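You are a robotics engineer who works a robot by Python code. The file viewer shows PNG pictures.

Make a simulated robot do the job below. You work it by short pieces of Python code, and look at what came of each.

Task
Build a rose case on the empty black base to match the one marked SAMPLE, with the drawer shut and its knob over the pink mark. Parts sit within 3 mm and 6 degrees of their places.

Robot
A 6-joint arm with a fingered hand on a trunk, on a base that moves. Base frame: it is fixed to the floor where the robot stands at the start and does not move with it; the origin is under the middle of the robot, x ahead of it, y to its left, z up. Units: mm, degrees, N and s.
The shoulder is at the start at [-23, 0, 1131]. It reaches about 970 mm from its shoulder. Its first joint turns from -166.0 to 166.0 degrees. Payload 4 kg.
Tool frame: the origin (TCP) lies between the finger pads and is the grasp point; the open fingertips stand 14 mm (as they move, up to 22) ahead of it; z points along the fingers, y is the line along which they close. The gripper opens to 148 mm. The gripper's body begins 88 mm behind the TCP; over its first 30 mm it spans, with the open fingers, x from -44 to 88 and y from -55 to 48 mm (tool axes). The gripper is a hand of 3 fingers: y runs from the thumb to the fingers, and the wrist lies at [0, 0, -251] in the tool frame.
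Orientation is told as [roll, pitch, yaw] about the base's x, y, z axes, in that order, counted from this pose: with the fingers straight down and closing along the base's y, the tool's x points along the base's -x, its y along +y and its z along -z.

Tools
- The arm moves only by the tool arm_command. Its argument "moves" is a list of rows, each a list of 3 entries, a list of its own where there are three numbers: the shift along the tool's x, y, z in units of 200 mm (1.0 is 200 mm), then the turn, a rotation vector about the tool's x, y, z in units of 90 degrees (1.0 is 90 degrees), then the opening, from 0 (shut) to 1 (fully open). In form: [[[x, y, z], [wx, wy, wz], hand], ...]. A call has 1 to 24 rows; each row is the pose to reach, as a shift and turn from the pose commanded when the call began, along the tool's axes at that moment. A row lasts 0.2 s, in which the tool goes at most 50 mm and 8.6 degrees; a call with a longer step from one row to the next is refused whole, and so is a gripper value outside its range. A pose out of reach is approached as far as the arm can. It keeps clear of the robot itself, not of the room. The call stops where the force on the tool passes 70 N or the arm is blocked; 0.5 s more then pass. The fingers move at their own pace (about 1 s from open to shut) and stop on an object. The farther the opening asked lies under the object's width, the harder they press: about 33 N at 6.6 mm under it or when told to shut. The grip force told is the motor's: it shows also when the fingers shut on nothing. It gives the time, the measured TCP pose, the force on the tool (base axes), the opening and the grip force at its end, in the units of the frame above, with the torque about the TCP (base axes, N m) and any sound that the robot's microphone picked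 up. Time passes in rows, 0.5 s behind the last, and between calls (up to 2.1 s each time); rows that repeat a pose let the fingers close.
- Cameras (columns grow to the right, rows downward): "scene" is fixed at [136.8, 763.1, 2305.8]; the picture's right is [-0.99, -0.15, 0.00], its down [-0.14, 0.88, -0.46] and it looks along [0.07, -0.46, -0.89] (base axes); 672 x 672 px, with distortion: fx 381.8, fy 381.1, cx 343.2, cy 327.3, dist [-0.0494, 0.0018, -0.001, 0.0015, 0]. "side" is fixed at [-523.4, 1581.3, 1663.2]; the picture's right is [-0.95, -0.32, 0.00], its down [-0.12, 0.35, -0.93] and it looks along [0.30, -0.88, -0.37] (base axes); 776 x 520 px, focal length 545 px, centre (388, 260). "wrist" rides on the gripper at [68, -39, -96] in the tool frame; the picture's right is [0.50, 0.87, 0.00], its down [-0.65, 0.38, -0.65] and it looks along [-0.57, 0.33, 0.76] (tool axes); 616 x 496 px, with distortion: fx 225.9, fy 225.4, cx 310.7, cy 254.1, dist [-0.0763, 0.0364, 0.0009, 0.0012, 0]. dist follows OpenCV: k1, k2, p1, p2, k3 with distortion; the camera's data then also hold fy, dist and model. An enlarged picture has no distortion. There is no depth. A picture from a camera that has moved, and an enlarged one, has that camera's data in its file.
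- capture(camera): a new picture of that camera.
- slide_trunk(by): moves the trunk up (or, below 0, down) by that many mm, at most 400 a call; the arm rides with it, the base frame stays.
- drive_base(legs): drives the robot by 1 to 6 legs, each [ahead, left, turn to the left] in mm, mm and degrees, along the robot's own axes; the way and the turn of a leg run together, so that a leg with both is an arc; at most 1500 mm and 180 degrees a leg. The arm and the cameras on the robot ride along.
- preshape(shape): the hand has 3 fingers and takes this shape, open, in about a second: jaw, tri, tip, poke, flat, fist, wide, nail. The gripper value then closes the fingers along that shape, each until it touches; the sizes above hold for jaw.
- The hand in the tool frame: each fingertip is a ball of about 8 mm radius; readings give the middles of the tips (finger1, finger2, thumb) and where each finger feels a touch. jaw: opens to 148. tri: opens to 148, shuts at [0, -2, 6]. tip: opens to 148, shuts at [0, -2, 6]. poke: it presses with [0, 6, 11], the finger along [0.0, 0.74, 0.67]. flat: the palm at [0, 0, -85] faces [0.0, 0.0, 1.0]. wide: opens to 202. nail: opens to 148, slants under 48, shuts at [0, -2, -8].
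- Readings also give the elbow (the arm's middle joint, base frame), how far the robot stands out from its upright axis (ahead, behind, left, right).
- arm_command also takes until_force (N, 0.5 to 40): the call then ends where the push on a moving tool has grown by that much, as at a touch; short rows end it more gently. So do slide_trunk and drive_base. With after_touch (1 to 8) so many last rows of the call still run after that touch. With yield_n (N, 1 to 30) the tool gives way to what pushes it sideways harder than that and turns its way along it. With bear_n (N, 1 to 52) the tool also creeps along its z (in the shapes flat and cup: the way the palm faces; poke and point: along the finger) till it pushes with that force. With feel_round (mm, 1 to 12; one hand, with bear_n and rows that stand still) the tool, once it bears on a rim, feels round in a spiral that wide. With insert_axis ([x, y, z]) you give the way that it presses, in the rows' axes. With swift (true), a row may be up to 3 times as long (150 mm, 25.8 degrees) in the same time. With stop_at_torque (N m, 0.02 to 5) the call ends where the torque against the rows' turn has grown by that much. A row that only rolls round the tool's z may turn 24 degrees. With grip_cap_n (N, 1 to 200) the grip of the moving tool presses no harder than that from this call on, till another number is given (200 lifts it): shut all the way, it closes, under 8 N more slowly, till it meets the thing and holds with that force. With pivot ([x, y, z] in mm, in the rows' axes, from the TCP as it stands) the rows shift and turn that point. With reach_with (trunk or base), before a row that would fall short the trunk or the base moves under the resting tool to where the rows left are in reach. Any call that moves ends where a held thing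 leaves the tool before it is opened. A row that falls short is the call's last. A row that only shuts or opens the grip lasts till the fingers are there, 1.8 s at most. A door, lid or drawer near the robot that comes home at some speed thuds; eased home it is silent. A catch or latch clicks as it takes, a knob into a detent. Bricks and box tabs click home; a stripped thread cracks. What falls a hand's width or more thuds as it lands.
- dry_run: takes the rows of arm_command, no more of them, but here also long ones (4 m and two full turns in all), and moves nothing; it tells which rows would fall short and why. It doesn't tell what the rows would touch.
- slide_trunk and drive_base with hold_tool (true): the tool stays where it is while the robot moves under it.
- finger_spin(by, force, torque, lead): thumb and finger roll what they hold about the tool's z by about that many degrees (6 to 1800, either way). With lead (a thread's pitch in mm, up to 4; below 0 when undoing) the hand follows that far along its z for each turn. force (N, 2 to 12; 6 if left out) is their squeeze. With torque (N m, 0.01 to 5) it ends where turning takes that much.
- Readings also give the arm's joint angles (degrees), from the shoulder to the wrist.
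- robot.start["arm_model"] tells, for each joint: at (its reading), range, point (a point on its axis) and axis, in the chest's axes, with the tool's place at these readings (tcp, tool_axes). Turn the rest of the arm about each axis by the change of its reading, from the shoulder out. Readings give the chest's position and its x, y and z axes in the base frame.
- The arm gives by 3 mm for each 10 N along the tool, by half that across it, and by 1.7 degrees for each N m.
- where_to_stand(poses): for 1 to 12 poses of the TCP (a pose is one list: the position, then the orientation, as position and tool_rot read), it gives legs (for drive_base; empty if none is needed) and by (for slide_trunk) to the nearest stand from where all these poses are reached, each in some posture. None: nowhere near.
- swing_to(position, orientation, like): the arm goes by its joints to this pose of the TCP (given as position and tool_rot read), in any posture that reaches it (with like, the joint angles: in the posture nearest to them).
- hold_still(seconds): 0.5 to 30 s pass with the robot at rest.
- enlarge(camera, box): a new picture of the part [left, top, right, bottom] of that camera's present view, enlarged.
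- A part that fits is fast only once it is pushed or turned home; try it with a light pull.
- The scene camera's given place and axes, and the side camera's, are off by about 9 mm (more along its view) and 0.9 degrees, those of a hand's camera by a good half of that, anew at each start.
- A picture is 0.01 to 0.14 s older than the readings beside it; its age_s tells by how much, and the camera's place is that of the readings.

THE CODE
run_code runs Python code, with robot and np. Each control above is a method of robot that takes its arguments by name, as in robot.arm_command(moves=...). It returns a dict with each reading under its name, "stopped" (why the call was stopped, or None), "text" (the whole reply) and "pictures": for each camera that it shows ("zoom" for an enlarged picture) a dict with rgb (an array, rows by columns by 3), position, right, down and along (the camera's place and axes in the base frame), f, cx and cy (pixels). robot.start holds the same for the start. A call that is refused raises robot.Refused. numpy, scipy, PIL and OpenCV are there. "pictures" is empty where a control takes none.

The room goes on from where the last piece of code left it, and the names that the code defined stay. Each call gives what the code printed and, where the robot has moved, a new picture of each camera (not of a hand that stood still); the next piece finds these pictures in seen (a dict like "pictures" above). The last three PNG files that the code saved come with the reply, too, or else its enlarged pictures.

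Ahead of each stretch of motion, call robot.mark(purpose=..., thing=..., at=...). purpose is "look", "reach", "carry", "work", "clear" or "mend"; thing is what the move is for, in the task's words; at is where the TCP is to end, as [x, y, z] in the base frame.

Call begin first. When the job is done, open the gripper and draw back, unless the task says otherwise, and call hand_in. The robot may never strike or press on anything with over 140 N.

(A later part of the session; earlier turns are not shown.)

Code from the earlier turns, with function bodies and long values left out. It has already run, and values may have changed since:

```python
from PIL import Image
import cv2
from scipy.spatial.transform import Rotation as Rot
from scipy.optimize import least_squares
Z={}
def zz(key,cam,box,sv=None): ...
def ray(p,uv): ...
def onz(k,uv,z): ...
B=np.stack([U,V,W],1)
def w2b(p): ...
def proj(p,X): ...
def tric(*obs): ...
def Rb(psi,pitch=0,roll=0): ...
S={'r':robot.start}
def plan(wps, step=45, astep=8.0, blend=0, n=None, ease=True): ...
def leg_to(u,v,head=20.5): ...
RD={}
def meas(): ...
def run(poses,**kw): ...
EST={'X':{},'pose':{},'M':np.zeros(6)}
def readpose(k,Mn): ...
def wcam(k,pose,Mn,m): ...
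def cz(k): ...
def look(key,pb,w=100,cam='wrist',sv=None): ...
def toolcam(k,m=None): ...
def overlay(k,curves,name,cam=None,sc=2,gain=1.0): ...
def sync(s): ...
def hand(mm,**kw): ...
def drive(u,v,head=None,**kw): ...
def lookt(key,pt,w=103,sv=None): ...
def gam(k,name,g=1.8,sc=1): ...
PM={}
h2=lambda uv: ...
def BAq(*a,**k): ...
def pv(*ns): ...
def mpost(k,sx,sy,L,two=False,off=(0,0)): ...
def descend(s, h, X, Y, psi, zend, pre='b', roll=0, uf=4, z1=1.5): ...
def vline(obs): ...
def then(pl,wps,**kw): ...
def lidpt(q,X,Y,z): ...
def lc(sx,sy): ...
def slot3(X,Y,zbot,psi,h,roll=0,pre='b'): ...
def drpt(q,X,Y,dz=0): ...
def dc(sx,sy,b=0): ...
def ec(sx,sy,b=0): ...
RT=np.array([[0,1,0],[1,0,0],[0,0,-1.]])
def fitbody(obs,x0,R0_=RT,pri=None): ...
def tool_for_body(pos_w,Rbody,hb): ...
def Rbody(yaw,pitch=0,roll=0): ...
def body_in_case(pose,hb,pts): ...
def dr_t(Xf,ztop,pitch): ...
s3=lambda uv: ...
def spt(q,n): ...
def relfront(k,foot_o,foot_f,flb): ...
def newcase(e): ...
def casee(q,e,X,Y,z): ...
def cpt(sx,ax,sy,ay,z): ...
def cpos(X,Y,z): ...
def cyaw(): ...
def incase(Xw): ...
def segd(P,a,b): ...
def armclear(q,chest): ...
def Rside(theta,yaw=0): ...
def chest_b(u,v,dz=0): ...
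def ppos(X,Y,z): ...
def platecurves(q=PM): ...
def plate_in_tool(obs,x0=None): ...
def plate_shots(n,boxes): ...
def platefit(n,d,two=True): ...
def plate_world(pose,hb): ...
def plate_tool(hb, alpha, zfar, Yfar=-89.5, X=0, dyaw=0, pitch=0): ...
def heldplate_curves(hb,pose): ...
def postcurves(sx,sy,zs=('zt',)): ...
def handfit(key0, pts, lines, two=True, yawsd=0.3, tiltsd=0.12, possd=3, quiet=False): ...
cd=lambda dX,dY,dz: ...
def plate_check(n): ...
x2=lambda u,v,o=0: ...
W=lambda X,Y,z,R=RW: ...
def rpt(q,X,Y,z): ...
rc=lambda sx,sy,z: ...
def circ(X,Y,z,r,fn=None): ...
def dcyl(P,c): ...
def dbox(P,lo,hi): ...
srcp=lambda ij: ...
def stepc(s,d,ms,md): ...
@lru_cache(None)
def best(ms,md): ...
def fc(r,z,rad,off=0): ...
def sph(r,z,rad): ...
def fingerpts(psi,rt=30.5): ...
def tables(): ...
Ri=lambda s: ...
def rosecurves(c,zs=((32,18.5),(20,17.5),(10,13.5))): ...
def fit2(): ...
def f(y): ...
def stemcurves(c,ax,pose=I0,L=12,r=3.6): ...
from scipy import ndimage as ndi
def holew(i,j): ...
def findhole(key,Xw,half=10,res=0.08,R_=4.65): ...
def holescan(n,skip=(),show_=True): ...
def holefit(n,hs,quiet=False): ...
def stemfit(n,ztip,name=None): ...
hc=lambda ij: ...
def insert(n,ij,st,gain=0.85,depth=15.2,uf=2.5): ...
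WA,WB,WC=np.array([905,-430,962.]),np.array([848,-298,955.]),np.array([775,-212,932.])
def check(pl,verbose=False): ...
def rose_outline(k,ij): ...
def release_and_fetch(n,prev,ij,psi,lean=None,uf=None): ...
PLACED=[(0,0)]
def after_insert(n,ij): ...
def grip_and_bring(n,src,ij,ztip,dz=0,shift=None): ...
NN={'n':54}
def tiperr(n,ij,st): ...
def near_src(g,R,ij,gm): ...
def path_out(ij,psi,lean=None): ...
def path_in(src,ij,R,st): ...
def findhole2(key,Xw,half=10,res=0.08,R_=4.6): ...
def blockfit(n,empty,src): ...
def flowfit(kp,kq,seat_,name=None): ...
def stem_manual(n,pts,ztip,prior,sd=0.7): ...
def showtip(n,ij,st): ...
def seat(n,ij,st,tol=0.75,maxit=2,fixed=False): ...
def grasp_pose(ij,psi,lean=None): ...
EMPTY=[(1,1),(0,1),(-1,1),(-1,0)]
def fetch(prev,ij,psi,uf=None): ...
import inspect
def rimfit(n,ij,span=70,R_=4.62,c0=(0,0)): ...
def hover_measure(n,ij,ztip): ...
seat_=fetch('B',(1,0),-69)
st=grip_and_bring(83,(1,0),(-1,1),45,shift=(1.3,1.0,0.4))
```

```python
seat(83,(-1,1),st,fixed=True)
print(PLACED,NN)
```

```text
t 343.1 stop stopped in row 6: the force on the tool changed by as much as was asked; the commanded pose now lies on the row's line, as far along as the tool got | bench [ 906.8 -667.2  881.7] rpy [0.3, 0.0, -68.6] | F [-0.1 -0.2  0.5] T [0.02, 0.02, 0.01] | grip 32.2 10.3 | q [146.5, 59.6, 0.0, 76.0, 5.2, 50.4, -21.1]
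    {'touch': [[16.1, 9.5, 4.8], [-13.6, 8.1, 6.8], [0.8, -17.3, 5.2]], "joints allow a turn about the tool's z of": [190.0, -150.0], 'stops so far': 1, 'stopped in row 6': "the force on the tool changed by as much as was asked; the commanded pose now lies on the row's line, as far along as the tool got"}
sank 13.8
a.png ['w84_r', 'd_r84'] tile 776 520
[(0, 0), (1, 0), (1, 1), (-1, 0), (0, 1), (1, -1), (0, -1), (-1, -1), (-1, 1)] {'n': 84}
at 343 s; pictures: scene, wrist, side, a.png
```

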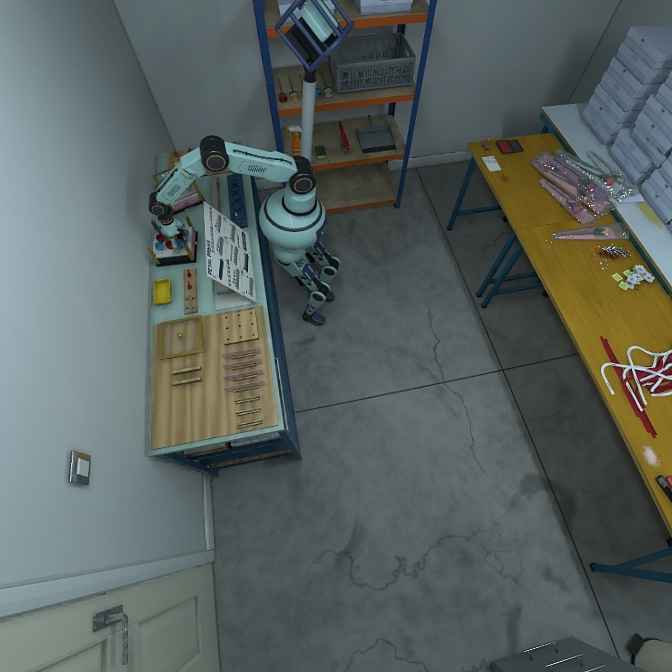

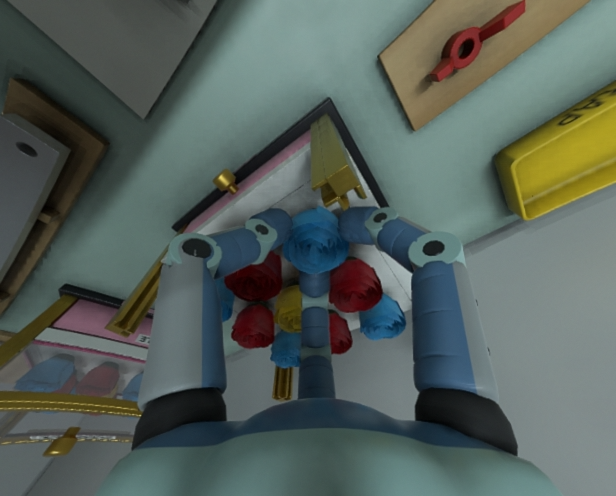

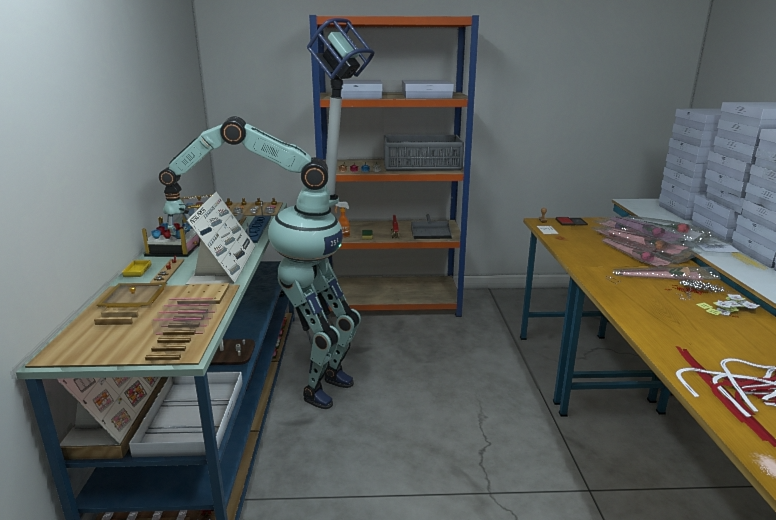

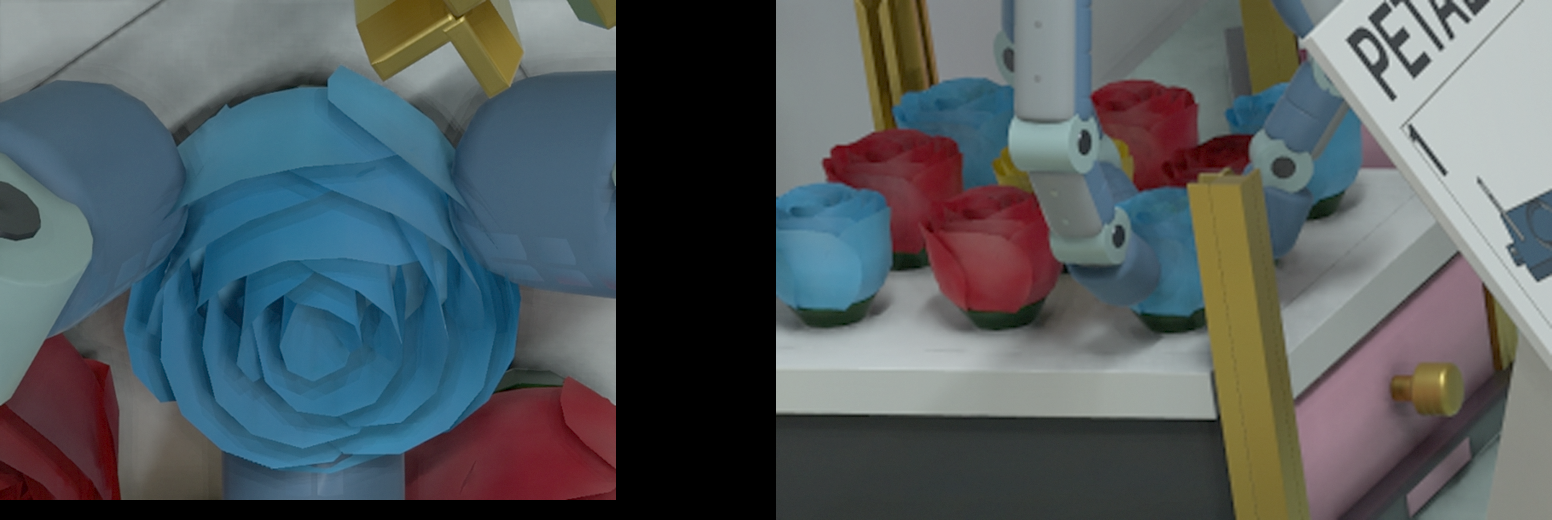

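```python
look('s_cp',(677,14,820),w=112,cam='scene');look('d_cp',(677,14,820),w=130,cam='side')
gam('s_cp','a.png',1.3,2);gam('d_cp','b.png',1.3,2)
RD['w84_sm']=S['r'];zz('w84_sm','wrist',[0,270,200,450]);gam('w84_sm','c.png',1.6,2)
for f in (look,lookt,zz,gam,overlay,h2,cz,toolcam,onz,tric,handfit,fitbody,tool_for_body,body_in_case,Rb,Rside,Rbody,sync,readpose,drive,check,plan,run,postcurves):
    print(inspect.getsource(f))
```

```text
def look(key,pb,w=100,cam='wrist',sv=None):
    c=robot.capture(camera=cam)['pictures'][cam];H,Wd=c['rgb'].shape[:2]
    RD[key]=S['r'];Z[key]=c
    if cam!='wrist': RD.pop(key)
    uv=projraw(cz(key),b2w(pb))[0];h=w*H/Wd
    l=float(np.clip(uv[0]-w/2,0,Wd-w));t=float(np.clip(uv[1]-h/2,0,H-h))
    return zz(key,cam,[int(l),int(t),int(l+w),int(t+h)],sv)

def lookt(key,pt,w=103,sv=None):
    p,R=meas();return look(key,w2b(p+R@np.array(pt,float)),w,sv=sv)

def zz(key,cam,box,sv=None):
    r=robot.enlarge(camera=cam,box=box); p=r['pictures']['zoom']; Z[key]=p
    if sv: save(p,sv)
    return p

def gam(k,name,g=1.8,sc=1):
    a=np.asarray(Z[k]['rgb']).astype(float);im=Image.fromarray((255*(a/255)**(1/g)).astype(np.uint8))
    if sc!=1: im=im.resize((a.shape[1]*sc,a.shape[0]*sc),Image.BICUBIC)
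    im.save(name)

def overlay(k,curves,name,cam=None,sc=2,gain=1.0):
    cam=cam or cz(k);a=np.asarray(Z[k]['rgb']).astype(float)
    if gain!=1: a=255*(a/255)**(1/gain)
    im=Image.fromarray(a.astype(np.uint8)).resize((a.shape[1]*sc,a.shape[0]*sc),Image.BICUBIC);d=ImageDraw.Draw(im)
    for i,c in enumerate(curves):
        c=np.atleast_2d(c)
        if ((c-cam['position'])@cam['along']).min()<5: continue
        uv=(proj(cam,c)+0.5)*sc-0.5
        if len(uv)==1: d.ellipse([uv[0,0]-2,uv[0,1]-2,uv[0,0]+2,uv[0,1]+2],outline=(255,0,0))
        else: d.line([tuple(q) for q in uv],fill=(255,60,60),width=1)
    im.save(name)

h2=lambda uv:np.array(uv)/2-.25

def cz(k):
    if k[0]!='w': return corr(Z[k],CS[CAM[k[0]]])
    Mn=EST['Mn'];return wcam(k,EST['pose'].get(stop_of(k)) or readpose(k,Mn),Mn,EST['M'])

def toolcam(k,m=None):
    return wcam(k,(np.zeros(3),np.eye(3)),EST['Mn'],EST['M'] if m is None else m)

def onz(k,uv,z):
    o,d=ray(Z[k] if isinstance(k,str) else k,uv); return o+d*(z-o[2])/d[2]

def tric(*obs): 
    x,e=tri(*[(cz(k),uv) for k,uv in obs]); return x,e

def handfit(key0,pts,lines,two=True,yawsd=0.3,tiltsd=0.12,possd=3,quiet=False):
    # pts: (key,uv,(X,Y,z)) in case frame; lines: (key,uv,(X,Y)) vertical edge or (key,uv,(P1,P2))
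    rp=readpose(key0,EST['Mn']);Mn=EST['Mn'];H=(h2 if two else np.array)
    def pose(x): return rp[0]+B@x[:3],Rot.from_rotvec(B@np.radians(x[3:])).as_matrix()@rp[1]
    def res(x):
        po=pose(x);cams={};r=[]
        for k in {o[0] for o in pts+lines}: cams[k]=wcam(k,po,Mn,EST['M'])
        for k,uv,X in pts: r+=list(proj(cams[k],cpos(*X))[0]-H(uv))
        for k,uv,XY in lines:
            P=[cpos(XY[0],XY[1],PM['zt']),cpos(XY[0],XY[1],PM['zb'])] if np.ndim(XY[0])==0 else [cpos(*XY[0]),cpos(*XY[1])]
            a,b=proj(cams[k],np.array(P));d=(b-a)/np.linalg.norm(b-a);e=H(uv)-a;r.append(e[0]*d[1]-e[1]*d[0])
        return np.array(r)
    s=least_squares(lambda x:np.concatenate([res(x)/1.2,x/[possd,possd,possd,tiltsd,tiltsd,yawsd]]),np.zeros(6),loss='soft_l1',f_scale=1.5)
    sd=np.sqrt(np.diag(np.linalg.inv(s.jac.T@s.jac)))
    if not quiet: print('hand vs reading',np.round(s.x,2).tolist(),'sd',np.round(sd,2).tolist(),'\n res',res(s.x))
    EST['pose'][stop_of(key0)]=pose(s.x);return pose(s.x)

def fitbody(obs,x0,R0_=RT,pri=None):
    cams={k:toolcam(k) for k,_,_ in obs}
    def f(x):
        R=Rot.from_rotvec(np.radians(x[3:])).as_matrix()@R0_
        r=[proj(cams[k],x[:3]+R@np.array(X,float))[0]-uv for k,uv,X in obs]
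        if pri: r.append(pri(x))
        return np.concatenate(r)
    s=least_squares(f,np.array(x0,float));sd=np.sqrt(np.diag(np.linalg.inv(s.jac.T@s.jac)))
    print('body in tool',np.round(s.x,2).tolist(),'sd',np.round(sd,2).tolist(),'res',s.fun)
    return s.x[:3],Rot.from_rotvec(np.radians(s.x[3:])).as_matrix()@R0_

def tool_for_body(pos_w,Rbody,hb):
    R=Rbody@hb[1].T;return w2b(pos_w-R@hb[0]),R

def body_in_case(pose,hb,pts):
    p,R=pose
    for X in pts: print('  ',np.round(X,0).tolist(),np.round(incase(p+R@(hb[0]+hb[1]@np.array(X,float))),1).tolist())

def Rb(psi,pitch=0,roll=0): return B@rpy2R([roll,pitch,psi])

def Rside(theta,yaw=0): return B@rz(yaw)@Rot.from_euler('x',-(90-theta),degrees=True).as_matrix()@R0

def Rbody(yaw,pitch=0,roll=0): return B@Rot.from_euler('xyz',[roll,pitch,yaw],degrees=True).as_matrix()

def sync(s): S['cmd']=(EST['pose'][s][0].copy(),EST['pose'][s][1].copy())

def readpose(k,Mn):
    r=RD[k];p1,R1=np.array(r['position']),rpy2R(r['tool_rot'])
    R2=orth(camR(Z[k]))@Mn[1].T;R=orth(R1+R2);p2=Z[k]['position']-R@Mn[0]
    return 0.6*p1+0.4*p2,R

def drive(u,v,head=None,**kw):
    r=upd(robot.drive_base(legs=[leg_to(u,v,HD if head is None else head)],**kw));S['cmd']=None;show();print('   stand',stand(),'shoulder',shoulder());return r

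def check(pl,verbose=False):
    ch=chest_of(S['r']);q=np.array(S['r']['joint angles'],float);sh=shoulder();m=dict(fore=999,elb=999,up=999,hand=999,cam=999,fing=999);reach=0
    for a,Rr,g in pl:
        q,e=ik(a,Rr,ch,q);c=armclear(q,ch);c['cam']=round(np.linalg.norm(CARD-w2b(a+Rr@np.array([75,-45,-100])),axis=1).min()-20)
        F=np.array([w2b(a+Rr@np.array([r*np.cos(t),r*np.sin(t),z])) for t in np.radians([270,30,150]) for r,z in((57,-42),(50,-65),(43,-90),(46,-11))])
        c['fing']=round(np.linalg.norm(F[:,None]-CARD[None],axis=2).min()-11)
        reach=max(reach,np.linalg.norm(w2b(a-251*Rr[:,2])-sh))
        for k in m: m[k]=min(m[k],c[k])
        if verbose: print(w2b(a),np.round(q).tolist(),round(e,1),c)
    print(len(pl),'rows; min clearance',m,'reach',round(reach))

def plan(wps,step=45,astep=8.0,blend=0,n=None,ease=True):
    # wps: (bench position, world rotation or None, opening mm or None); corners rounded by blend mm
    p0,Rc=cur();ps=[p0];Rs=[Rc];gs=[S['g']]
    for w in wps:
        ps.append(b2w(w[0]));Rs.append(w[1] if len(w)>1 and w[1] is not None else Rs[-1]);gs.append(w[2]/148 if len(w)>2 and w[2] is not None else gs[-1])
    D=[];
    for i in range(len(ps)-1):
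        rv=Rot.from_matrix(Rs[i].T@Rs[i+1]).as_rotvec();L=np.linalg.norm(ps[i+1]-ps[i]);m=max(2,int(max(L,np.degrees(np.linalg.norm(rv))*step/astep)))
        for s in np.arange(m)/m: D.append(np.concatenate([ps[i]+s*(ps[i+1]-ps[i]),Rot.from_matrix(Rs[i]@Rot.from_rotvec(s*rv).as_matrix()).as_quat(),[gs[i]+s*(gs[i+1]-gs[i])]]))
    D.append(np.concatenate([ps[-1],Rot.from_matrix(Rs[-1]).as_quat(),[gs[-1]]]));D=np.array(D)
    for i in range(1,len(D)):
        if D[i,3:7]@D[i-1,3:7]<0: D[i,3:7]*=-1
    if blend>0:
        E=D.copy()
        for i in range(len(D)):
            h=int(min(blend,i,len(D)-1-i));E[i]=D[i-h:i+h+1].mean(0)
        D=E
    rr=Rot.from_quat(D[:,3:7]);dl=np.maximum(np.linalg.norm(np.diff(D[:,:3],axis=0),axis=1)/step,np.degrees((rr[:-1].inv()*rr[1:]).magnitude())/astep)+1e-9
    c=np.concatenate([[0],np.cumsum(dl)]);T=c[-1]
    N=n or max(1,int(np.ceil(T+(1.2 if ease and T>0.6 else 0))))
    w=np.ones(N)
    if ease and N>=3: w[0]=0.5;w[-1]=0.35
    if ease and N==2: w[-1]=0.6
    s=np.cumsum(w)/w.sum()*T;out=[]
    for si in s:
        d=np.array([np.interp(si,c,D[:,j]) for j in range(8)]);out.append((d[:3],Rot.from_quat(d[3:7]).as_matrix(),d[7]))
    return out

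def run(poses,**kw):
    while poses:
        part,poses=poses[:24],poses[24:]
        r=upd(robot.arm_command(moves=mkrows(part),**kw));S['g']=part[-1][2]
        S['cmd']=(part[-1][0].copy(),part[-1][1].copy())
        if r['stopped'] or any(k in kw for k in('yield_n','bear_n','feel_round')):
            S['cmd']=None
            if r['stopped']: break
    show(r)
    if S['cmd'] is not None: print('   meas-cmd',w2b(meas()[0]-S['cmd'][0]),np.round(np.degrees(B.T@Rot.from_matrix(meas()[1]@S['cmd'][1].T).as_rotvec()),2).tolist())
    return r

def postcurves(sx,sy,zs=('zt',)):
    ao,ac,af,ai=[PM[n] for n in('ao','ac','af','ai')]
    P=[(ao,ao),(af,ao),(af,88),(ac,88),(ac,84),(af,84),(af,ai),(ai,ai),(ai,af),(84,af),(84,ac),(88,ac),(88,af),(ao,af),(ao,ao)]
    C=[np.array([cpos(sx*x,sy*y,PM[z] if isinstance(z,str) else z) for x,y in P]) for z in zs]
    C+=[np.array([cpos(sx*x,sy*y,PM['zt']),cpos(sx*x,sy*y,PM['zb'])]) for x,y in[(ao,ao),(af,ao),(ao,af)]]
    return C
at 343 s; pictures: a.png, b.png, c.png
```

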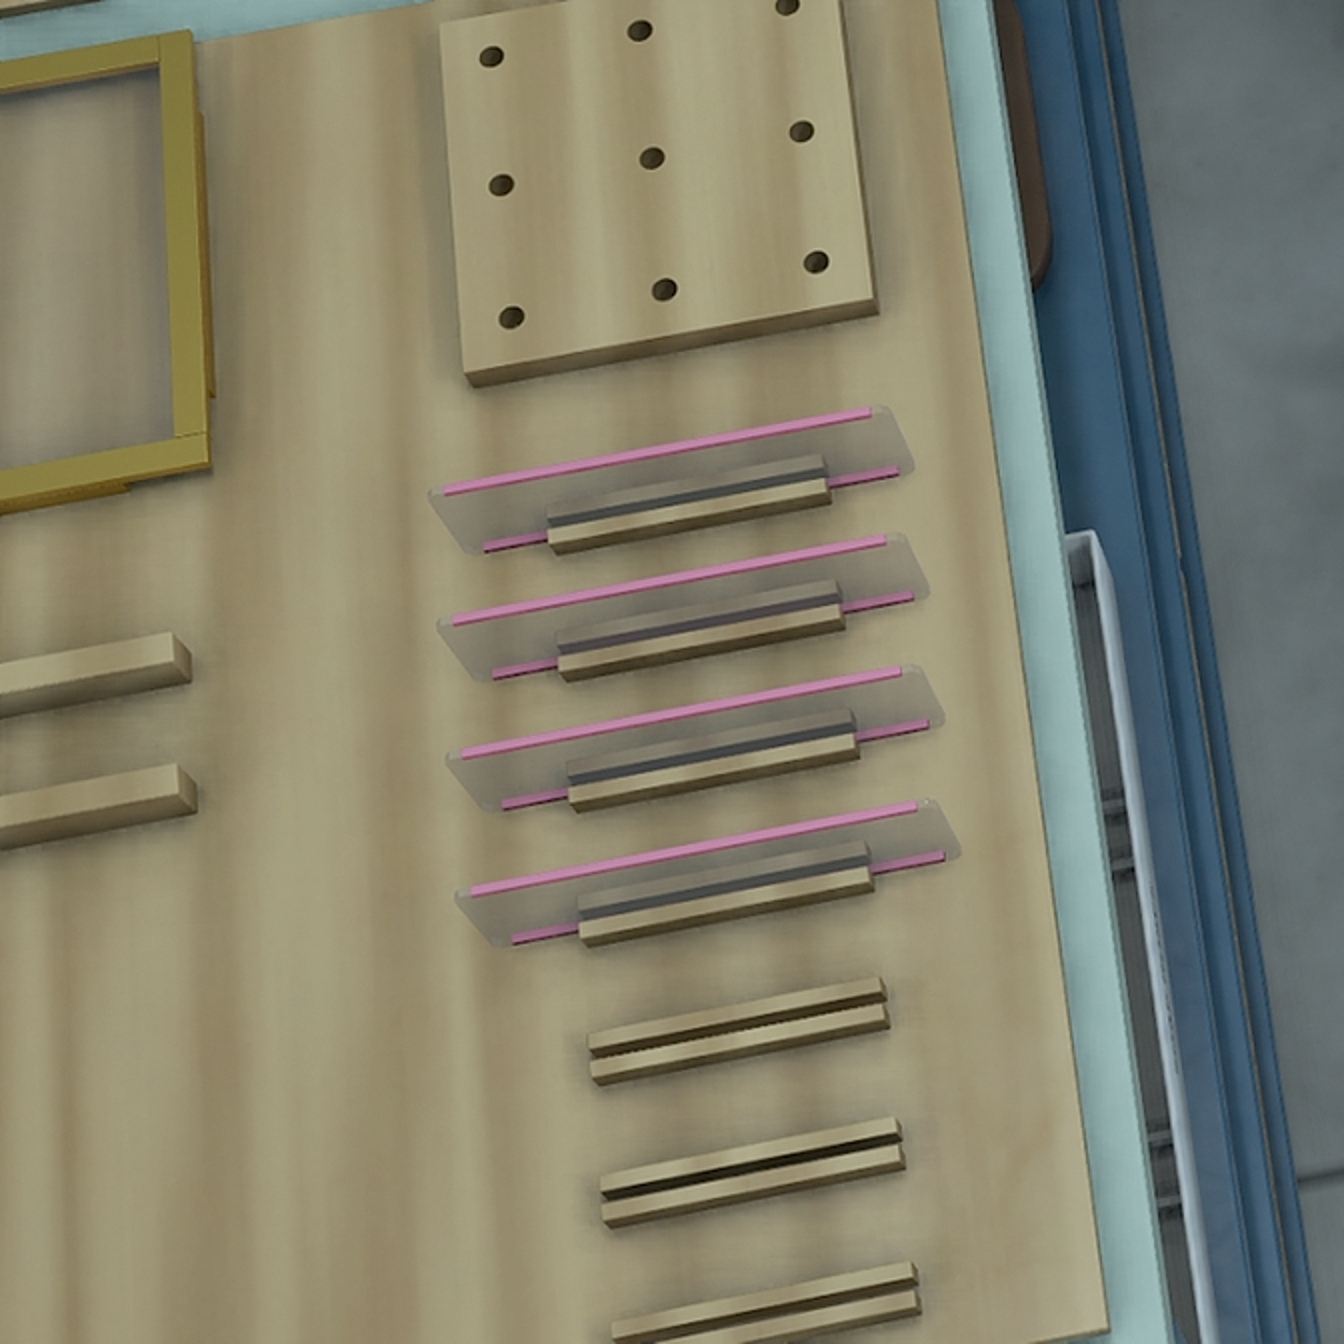

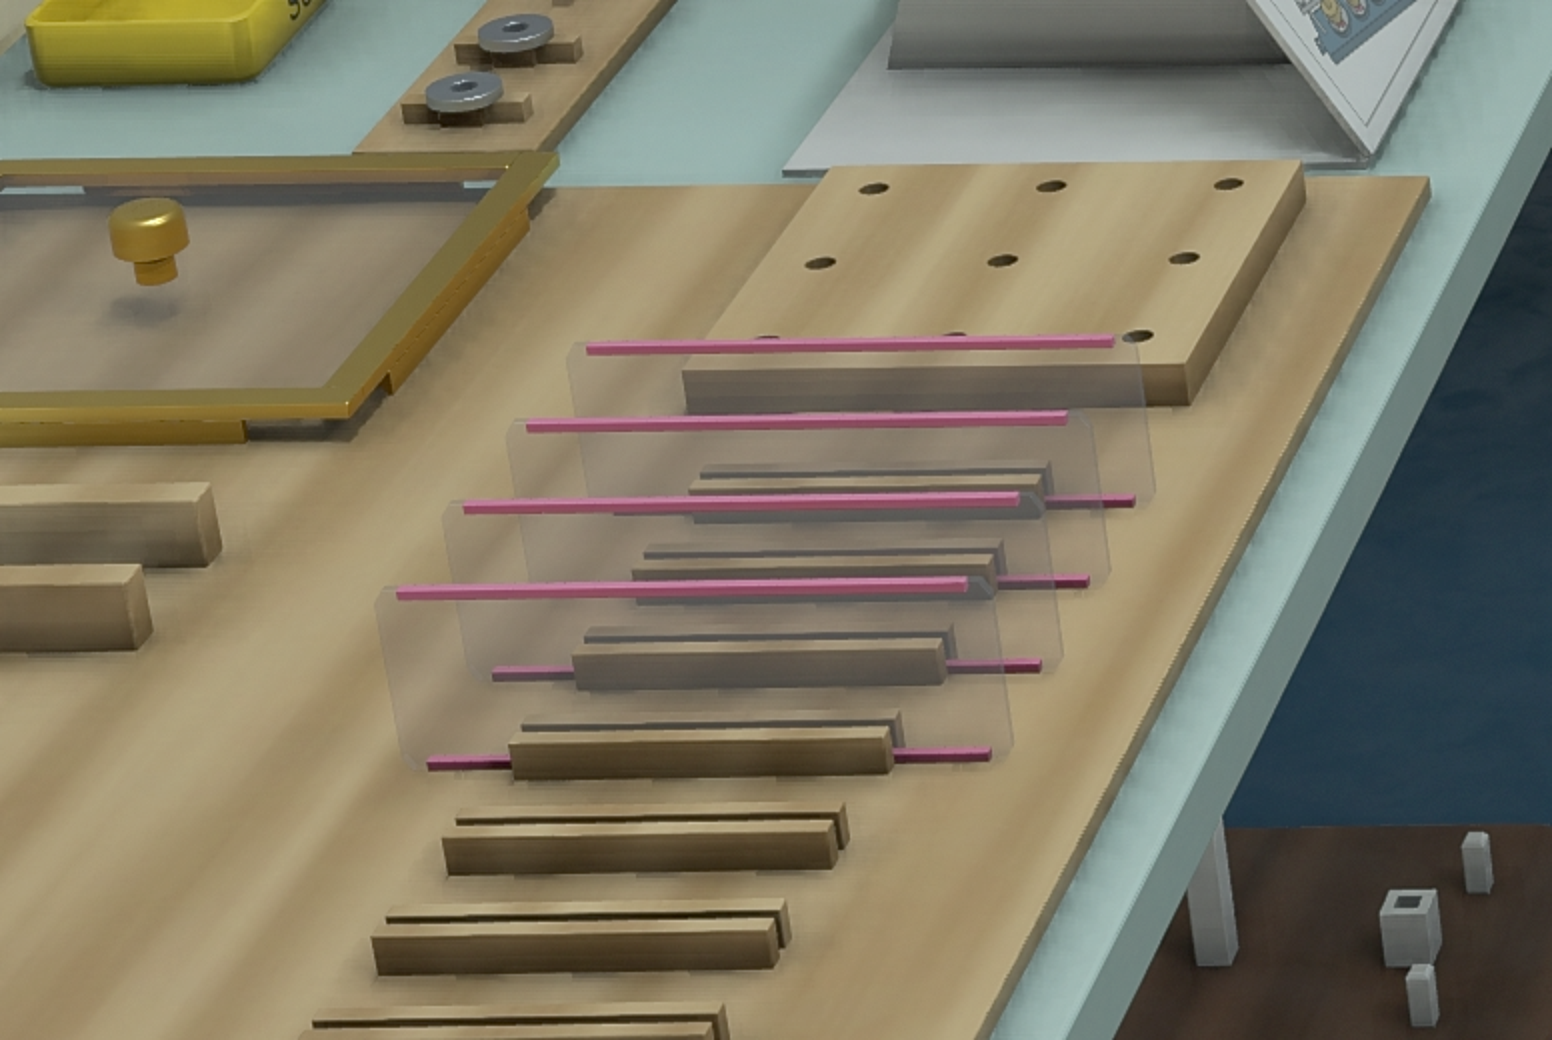

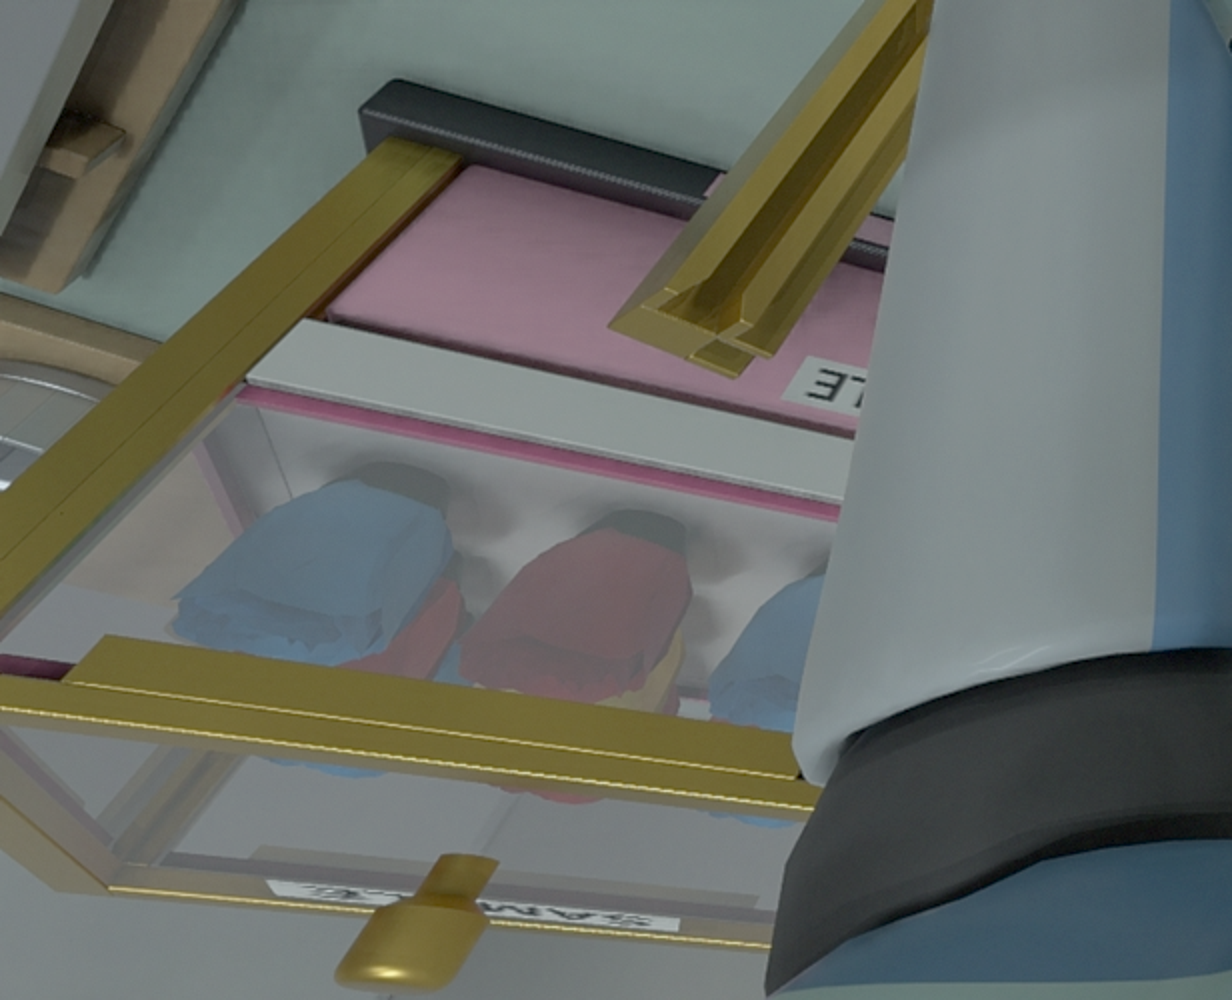

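```python
SP={1:((443,490),(871,411)),2:((452,621),(885,539)),3:((461,753),(901,670)),4:((470,890),(916,805))}
DP={1:((587,348),(1114,338)),2:((527,425),(1067,414)),3:((463,505),(1019,495)),4:((397,591),(967,580))}
for i in SP:
    for j in(0,1):
        x,e=tric(('s_cp',h2(SP[i][j])),('d_cp',h2(DP[i][j])));print(i,j,w2b(x),e)
# block holes as check
for ij,s,d in(((1,-1),(491,56),(873,188)),((0,-1),(639,30),(1051,185)),((1,0),(501,184),(820,262)),((0,0),(652,158),(1002,260)),((-1,0),(801,131),(1183,258)),((-1,1),(816,262),(1138,336))):
    x,e=tric(('s_cp',h2(s)),('d_cp',h2(d)));print(ij,w2b(x)-srcp(ij),e)
# bottom strips (top face ends)
for s,d in(((513,938),(428,761)),((944,855),(990,751)),((502,803),(492,671)),((928,723),(1041,662))):
    x,e=tric(('s_cp',h2(s)),('d_cp',h2(d)));print('bot',w2b(x),e)
c=cz('w82_cp')
for z in(790.2,790.7):
    a=onz(c,h2((635,757)),z);print('strip bottom near corner',w2b(a))
    o,d=ray(c,h2((668,760)));ob,db=w2b(o),B.T@d;t=(w2b(a)[1]-ob[1])/db[1];tp=ob+t*db;print('top near',tp)
    print('top far',w2b(onz(c,h2((727,723)),tp[2])))
    for uv in((641,811),(692,853),(1232,945)):
        o,d=ray(c,h2(uv));ob,db=w2b(o),B.T@d;t=(w2b(a)[1]-ob[1])/db[1];print(uv,ob+t*db)
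print(PM)
```

```text
1 0 [751.2 -62.  841.2] [0.1 0.1]
1 1 [600.4 -60.9 842.5] [0. 0.]
2 0 [751.2 -11.4 841.6] [0.1 0.1]
2 1 [600.7 -10.7 842.9] [0.2 0.2]
3 0 [751.5  38.1 841.9] [0.3 0.3]
3 1 [600.7  39.2 842.9] [0.2 0.2]
4 0 [751.8  87.7 841.6] [0.2 0.2]
4 1 [601.   89.1 842.9] [0.2 0.2]
(1, -1) [ 0.4 -0.7 -0. ] [0.2 0.2]
(0, -1) [ 0.3 -0.6  0.3] [0. 0.]
(1, 0) [ 0.3 -0.8  0.1] [0.2 0.2]
(0, 0) [ 0.1 -0.4  0.2] [0.2 0.2]
(-1, 0) [ 0.4 -0.7  0. ] [0.2 0.2]
(-1, 1) [ 0.1 -0.5  0.1] [0. 0.]
bot [751.1  88.2 790.2] [0.4 0.4]
bot [601.   89.2 790.9] [0. 0.]
bot [751.3  37.9 790.2] [0.4 0.4]
bot [600.9  39.2 790.9] [0.1 0.1]
strip bottom near corner [749.8 -64.5 790.2]
top near [749.7 -64.5 792.9]
top far [749.8 -61.3 792.9]
(641, 811) [753.6 -64.5 790.2]
(692, 853) [756.  -64.5 794.2]
(1232, 945) [755.9 -64.5 828.5]
strip bottom near corner [749.5 -64.8 790.7]
top near [749.4 -64.8 793.4]
top far [749.5 -61.7 793.4]
(641, 811) [753.2 -64.8 790.7]
(692, 853) [755.7 -64.8 794.6]
(1232, 945) [755.6 -64.8 828.9]
{'cu': np.float64(950.0169266651425), 'cv': np.float64(-719.9858119922856), 'cyaw': np.float64(-4.169568730651368), 'zt': np.float64(906.7522836185196), 'zb': np.float64(792.6646481240489), 'ao': np.float64(90.79631505777485), 'ac': np.float64(82.06744775125905), 'af': np.float64(75.93867575824977), 'pu': np.float64(915.9038506710817), 'pv': np.float64(-12.118169285085088), 'pyaw': np.float64(-0.22016556272266663), 'pz': np.float64(823.4062493664011), 'pt': np.float64(13.463483951653286), 'phc': np.float64(75.19681713508082), 'pho': np.float64(90.946559503101), 'pp': np.float64(50.020933160012625), 'bL': np.float64(81.2313242176513), 'bH': np.float64(44.619951096984224), 'bT': np.float64(2.8902089507520055), 'bc': np.float64(2.598963224329287), 'b3u': np.float64(676.0117876839498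), 'b3v': np.float64(238.59392093491525), 'b3z': np.float64(833.2099463675345), 'b3yaw': np.float64(-0.13088638825121426), 'b3roll': np.float64(-0.01244554056382559), 'ai': np.float64(80.98355015923369), 'g1': np.float64(83.85394088221271), 'g2': np.float64(87.90276430258598), 't1': np.float64(82.42912727192345), 't2': np.float64(89.38815420378486), 'zc': np.float64(903.9375904317308), 'bcz': np.float64(4.1144510561006395), 'ab': np.float64(98.0), 'h4x': np.float64(-0.06378749479683671), 'h4y': np.float64(-3.6415720330978134), 'h4z': np.float64(-5.646517955801863), 'h4a': np.float64(-0.5362667059981113), 'h4b': np.float64(-0.0482841991369125), 'h4c': np.float64(-0.26203508079744814), 'h5x': np.float64(-0.39175779297046137), 'h5y': np.float64(-2.751862248830717), 'h5z': np.float64(-7.157189219715479), 'h5a': np.float64(-1.3845515967476099), 'h5b': np.float64(0.19339332237961626), 'h5c': np.float64(0.6221993137701398), 'h6x': np.float64(-0.4341528532801967), 'h6y': np.float64(-2.75014384269345), 'h6z': np.float64(-7.105115327555314), 'h6a': np.float64(-1.3544438893488397), 'h6b': np.float64(0.18654316590114792), 'h6c': np.float64(0.6402343315410108), 'h7x': np.float64(1.3249351445495916), 'h7y': np.float64(-2.6575896461823887), 'h7z': np.float64(-7.002024895020749), 'h7a': np.float64(-0.7997572893145503), 'h7b': np.float64(-6.465964453986819), 'h7c': np.float64(0.613135143812047), 'h8x': np.float64(0.49016903824784186), 'h8y': np.float64(-1.9912639095000366), 'h8z': np.float64(-7.35405568178612), 'h8a': np.float64(0.7995195764453789), 'h8b': np.float64(-3.234826361523728), 'h8c': np.float64(0.7349821407207945), 'b2u': np.float64(676.3348096481294), 'b2v': np.float64(188.91218360354256), 'b2yaw': np.float64(-0.24079921324841913), 'b2roll': np.float64(-0.05837469578890259),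 'h12x': np.float64(0.4611070273413633), 'h12y': np.float64(-1.169018431159754), 'h12z': np.float64(-14.01408083841105), 'h12a': np.float64(0.2265343651137097), 'h12b': np.float64(-0.3559636619426333), 'h12c': np.float64(0.48954081361662477), 'h13x': np.float64(0.3985472873847592), 'h13y': np.float64(-1.1537807139379315), 'h13z': np.float64(-14.018516748509947), 'h13a': np.float64(0.20767980654200796), 'h13b': np.float64(-0.33102497758372107), 'h13c': np.float64(0.5168609839642149), 'lu': np.float64(935.395508540019), 'lv': np.float64(-203.3407526649539), 'lyaw': np.float64(-0.16362174443529168), 'lz': np.float64(799.9762827570773), 'lh': np.float64(91.94490831081555), 'lk': np.float64(822.3011679148628), 'h16x': np.float64(1.6679093451549651), 'h16y': np.float64(-1.8621954736859774), 'h16z': np.float64(-11.805017377239889), 'h16a': np.float64(0.4809538341242516), 'h16b': np.float64(-0.48571002030009497), 'h16c': np.float64(-0.2717623425126779), 'h17x': np.float64(1.8218647442771339), 'h17y': np.float64(-1.6893307046506774), 'h17z': np.float64(-11.70677521365862), 'h17a': np.float64(0.6590781611235073), 'h17b': np.float64(-0.567359389993157), 'h17c': np.float64(-0.2579463310831272), 'du': np.float64(918.0902343619366), 'dv': np.float64(178.33771746639036), 'dyaw': np.float64(0.8786544825882957), 'dz': np.float64(829.3799778911849), 'dL': np.float64(84.27965048977686), 'dW': np.float64(73.85621946332313), 'dH': np.float64(40.31434985522555), 'eu': np.float64(980.143480051621), 'ev': np.float64(164.79870175120735), 'eyaw': np.float64(0.5406805037811045), 'c2u': np.float64(951.0112683023407), 'c2v': np.float64(-718.7582583558079), 'c2yaw': np.float64(-4.048129231973331), 'ru': np.float64(675.1194977314173), 'rv': np.float64(-200.9400339223116), 'ryaw': np.float64(-0.20670894473035314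), 'rh': np.float64(74.83542739801136), 'rzt': np.float64(802.7215693450248), 'rzb': np.float64(788.8952537731477), 'c3u': np.float64(951.5354408350496), 'c3v': np.float64(-720.6493350025078), 'c3yaw': np.float64(-4.1902356793336075)}
at 343 s; pictures: none, as the robot has not moved
```

```python
def goldness(k):
    a=np.asarray(Z[k]['rgb']).astype(float);a=ndi.gaussian_filter(a,(0.8,0.8,0));return np.clip((np.minimum(a[...,0],a[...,1]*1.1)-a[...,2])/(a.mean(2)+8),0,0.6)
def pinkness(k):
    a=np.asarray(Z[k]['rgb']).astype(float);a=ndi.gaussian_filter(a,(0.8,0.8,0));rg=a[...,0]-a[...,1];bg=a[...,2]-a[...,1]
    return np.clip(np.minimum(rg,bg*2.0-0.25*np.maximum(0,rg-2*bg))/(a.mean(2)+8),0,0.6)
def box(x,y,z): return np.array([(a,b,c) for a in x for b in y for c in z],float)
def post_pieces(sx,sy,z0=851):
    ao,ac,af,ai,zt,zc,g1,g2,t1,t2=[float(PM[n]) for n in('ao','ac','af','ai','zt','zc','g1','g2','t1','t2')]
    L=[box((ac,ao),(ac,ao),(z0,zt)),np.r_[box((af,ac),(g2,ao),(z0,zc)),box((af,ac),(t2,ao),(zt,))],np.r_[box((af,ac),(ai,g1),(z0,zc)),box((af,ac),(ai,t1),(zt,))]]
    L+=[P[:,[1,0,2]] for P in L[1:]]
    return [np.array([cpos(sx*x,sy*y,z) for x,y,z in P]) for P in L]
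def silh(pj,pieces,shape,sp=7):
    H,W=shape;m=np.zeros((H,W),np.uint8);hs=[]
    for P in pieces:
        uv=pj(P)
        if np.abs(uv).max()>3e4: continue
        idx=cv2.convexHull(uv.astype(np.float32),returnPoints=False).ravel();hs.append((P[idx],uv[idx]));cv2.fillConvexPoly(m,np.round(uv[idx]*16).astype(np.int32),1,shift=4)
    Ps=[];Ns=[]
    for P,uv in hs:
        c=uv.mean(0)
        for i in range(len(P)):
            j=(i+1)%len(P);d=uv[j]-uv[i];L=np.linalg.norm(d)
            if L<6: continue
            n=np.array([d[1],-d[0]])/L;n*=np.sign(n@(uv[i]-c));N=max(2,int(L/(sp if L>60 else 3)));t=(np.arange(N)+.5)/N;t=t[(t*L>2)&((1-t)*L>2)]
            if len(t)==0: continue
            X=P[i]+t[:,None]*(P[j]-P[i]);q=pj(X);ok=(q[:,0]>8)&(q[:,0]<W-9)&(q[:,1]>8)&(q[:,1]<H-9);X=X[ok];q=q[ok]
            o=np.round(q+3*n).astype(int);ok=m[o[:,1],o[:,0]]==0;Ps+=list(X[ok]);Ns+=[n]*int(ok.sum())
    return np.array(Ps).reshape(-1,3),np.array(Ns).reshape(-1,2),m
def track(items,x0,prior,wins=(22,12,6,3),thr=0.12,name=None,quiet=False):
    # items: (key, score image, pieces, pj(x,P)); prior(x) residuals
    x=np.array(x0,float)
    for Wn in wins:
        obs=[]
        for k,sc,pieces,pj in items:
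            P,N,_=silh(lambda X:pj(x,X),pieces,sc.shape)
            if len(P)==0: continue
            q=pj(x,P);t=np.arange(-Wn-3,Wn+3.01,0.25);S_=q[:,None]+t[None,:,None]*N[:,None]
            pr=ndi.map_coordinates(sc,[S_[...,1],S_[...,0]],order=1,mode='nearest');d=(pr[:,:-16]-pr[:,16:])*(pr[:,16:]<0.6*pr[:,:-16]);tt=t[8:-8]
            i=(d*np.exp(-0.5*(tt/(1.2*Wn))**2)).argmax(1);ok=(d[np.arange(len(i)),i]>thr)&(abs(tt[i])<Wn+0.5)
            off=np.zeros(len(i))
            for a in np.nonzero(ok)[0]:
                s0=max(0,i[a]-2);seg=pr[a,s0:i[a]+19];g=np.maximum(0,-np.diff(seg))**2;off[a]=(g@(t[s0:s0+len(g)]+.125))/(g.sum()+1e-12)
            obs.append((k,pj,P[ok],N[ok],(q+off[:,None]*N)[ok],len(P)))
        obs=[o for o in obs if len(o[2])]
        f=lambda x:np.concatenate([((pj(x,P)-Q)*N).sum(1) for k,pj,P,N,Q,_ in obs])
        sg=max(1.0,Wn/4)
        s=least_squares(lambda x:np.r_[np.sign(r_:=f(x))*np.sqrt(np.log1p((r_/sg)**2)+1e-12)*0.45,prior(x)],x,diff_step=None,x_scale=1.0);x=s.x
    r=f(x);J=np.array([(f(x+1e-3*e)-r)/1e-3 for e in np.eye(len(x))]).T[abs(r)<1.5]*0.45;Jp=np.array([(prior(x+1e-3*e)-prior(x))/1e-3 for e in np.eye(len(x))]).T
    sd=np.sqrt(np.diag(np.linalg.inv(J.T@J+Jp.T@Jp)))
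    if not quiet: print('fit',np.round(x,2).tolist(),'sd',np.round(sd,2).tolist(),[(k,int((abs(((pj(x,P)-Q)*N).sum(1))<1.5).sum()),n) for k,pj,P,N,Q,n in obs],'med',round(float(np.median(abs(r))),2))
    TR['ims']=[]
    for k,sc,pieces,pj in items:
        a=np.asarray(Z[k]['rgb']).astype(float);a=(255*(a/255)**(1/1.4)).astype(np.uint8).copy();P,N,_=silh(lambda X:pj(x,X),pieces,sc.shape,sp=4)
        if len(P):
            for u,v in pj(x,P): a[int(round(v)),int(round(u))]=(255,255,255) if k[-1]!='p' else (255,0,0)
        TR['ims'].append(a)
    if name: tile(TR['ims'],name)
    return x,sd
def tile(ims,name,cols=2):
    h=max(i.shape[0] for i in ims);w=max(i.shape[1] for i in ims);rows=(len(ims)+cols-1)//cols;o=np.zeros((rows*h,min(cols,len(ims))*w,3),np.uint8)
    for n,i in enumerate(ims): o[n//cols*h:n//cols*h+i.shape[0],n%cols*w:n%cols*w+i.shape[1]]=i
    Image.fromarray(o).save(name)
TR={}
def inview(Xw,lim=0.66):
    p,R=meas();dv=R.T@(Xw-p-R@np.array([71,-43,-101.]));return dv@np.array([-.57,.33,.76])/np.linalg.norm(dv)>lim
def posttrack(n,posts,name='b.png',zl=893,w=103,take=True,wins=(22,12,6,3)):
    ks=[]
    for sx,sy in posts:
        k='w%d_%s%sp'%(n,'BF'[sx<0],'LR'[sy<0])
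        if take: look(k,w2b(cpos(sx*84,sy*84,zl)),w=w)
        ks.append(k)
    rp=readpose(ks[0],EST['Mn']);pose=lambda x:(rp[0]+B@x[:3],Rot.from_rotvec(B@np.radians(x[3:])).as_matrix()@rp[1])
    mk=lambda k:(lambda x,P:proj(wcam(k,pose(x),EST['Mn'],EST['M']),P))
    x,sd=track([(k,goldness(k),post_pieces(*s),mk(k)) for k,s in zip(ks,posts)],np.zeros(6),lambda x:x/[2.5,2.5,0.8,.1,.1,.3],name=name,wins=wins)
    EST['pose']['w%d'%n]=pose(x);return pose(x)
import time;t0=time.time()
po=posttrack(84,[(-1,1),(-1,-1),(1,-1)]);print(time.time()-t0)
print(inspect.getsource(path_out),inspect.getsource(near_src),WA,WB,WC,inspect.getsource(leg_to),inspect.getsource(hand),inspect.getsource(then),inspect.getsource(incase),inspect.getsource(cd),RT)
print({k:v for k,v in S['r'].items() if k not in('text','pictures')})
```

```text
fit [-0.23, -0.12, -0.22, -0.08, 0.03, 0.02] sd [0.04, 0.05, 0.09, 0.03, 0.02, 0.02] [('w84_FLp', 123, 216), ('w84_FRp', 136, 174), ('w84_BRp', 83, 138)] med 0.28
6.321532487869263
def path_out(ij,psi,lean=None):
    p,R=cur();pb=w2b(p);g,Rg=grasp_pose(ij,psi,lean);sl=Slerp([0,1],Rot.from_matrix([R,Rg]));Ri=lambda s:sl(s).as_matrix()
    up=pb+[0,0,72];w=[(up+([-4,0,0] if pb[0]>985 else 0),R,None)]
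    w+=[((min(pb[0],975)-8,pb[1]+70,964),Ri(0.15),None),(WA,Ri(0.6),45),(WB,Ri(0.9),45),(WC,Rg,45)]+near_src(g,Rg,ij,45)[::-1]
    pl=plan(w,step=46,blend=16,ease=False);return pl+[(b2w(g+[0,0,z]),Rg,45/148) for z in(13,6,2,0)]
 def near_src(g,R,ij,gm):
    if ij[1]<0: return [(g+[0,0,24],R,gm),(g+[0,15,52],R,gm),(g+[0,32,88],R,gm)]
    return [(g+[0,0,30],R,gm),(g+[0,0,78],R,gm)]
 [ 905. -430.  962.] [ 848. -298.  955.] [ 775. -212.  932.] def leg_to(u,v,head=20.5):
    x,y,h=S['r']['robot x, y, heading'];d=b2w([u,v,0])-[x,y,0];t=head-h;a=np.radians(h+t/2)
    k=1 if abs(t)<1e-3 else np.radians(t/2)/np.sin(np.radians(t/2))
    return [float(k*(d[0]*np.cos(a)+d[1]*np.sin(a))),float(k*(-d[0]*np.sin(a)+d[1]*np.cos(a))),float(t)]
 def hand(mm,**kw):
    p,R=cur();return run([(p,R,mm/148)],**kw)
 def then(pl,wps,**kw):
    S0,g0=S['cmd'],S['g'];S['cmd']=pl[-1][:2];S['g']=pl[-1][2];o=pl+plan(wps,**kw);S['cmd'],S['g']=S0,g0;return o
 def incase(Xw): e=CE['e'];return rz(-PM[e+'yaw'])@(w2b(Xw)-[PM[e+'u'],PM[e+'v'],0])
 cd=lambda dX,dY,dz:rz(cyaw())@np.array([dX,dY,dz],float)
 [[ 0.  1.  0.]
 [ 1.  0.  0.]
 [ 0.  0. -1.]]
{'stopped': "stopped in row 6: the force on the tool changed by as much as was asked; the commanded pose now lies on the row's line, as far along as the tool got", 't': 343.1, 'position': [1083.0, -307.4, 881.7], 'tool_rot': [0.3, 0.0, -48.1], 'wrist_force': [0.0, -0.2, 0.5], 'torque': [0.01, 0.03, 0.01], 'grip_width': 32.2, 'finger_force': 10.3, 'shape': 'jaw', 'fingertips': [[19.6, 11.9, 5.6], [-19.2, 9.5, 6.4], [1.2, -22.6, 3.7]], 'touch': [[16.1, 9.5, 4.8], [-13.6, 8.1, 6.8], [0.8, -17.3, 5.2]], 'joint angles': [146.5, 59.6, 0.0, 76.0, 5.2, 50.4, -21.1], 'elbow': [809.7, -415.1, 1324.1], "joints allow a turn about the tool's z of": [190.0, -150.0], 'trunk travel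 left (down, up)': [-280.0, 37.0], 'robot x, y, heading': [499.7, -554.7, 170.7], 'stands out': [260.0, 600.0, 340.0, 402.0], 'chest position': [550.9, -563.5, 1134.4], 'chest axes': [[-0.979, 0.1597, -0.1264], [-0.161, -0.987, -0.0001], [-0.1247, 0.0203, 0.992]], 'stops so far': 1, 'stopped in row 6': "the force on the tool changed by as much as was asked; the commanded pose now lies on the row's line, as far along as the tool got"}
at 343 s; pictures: b.png
```

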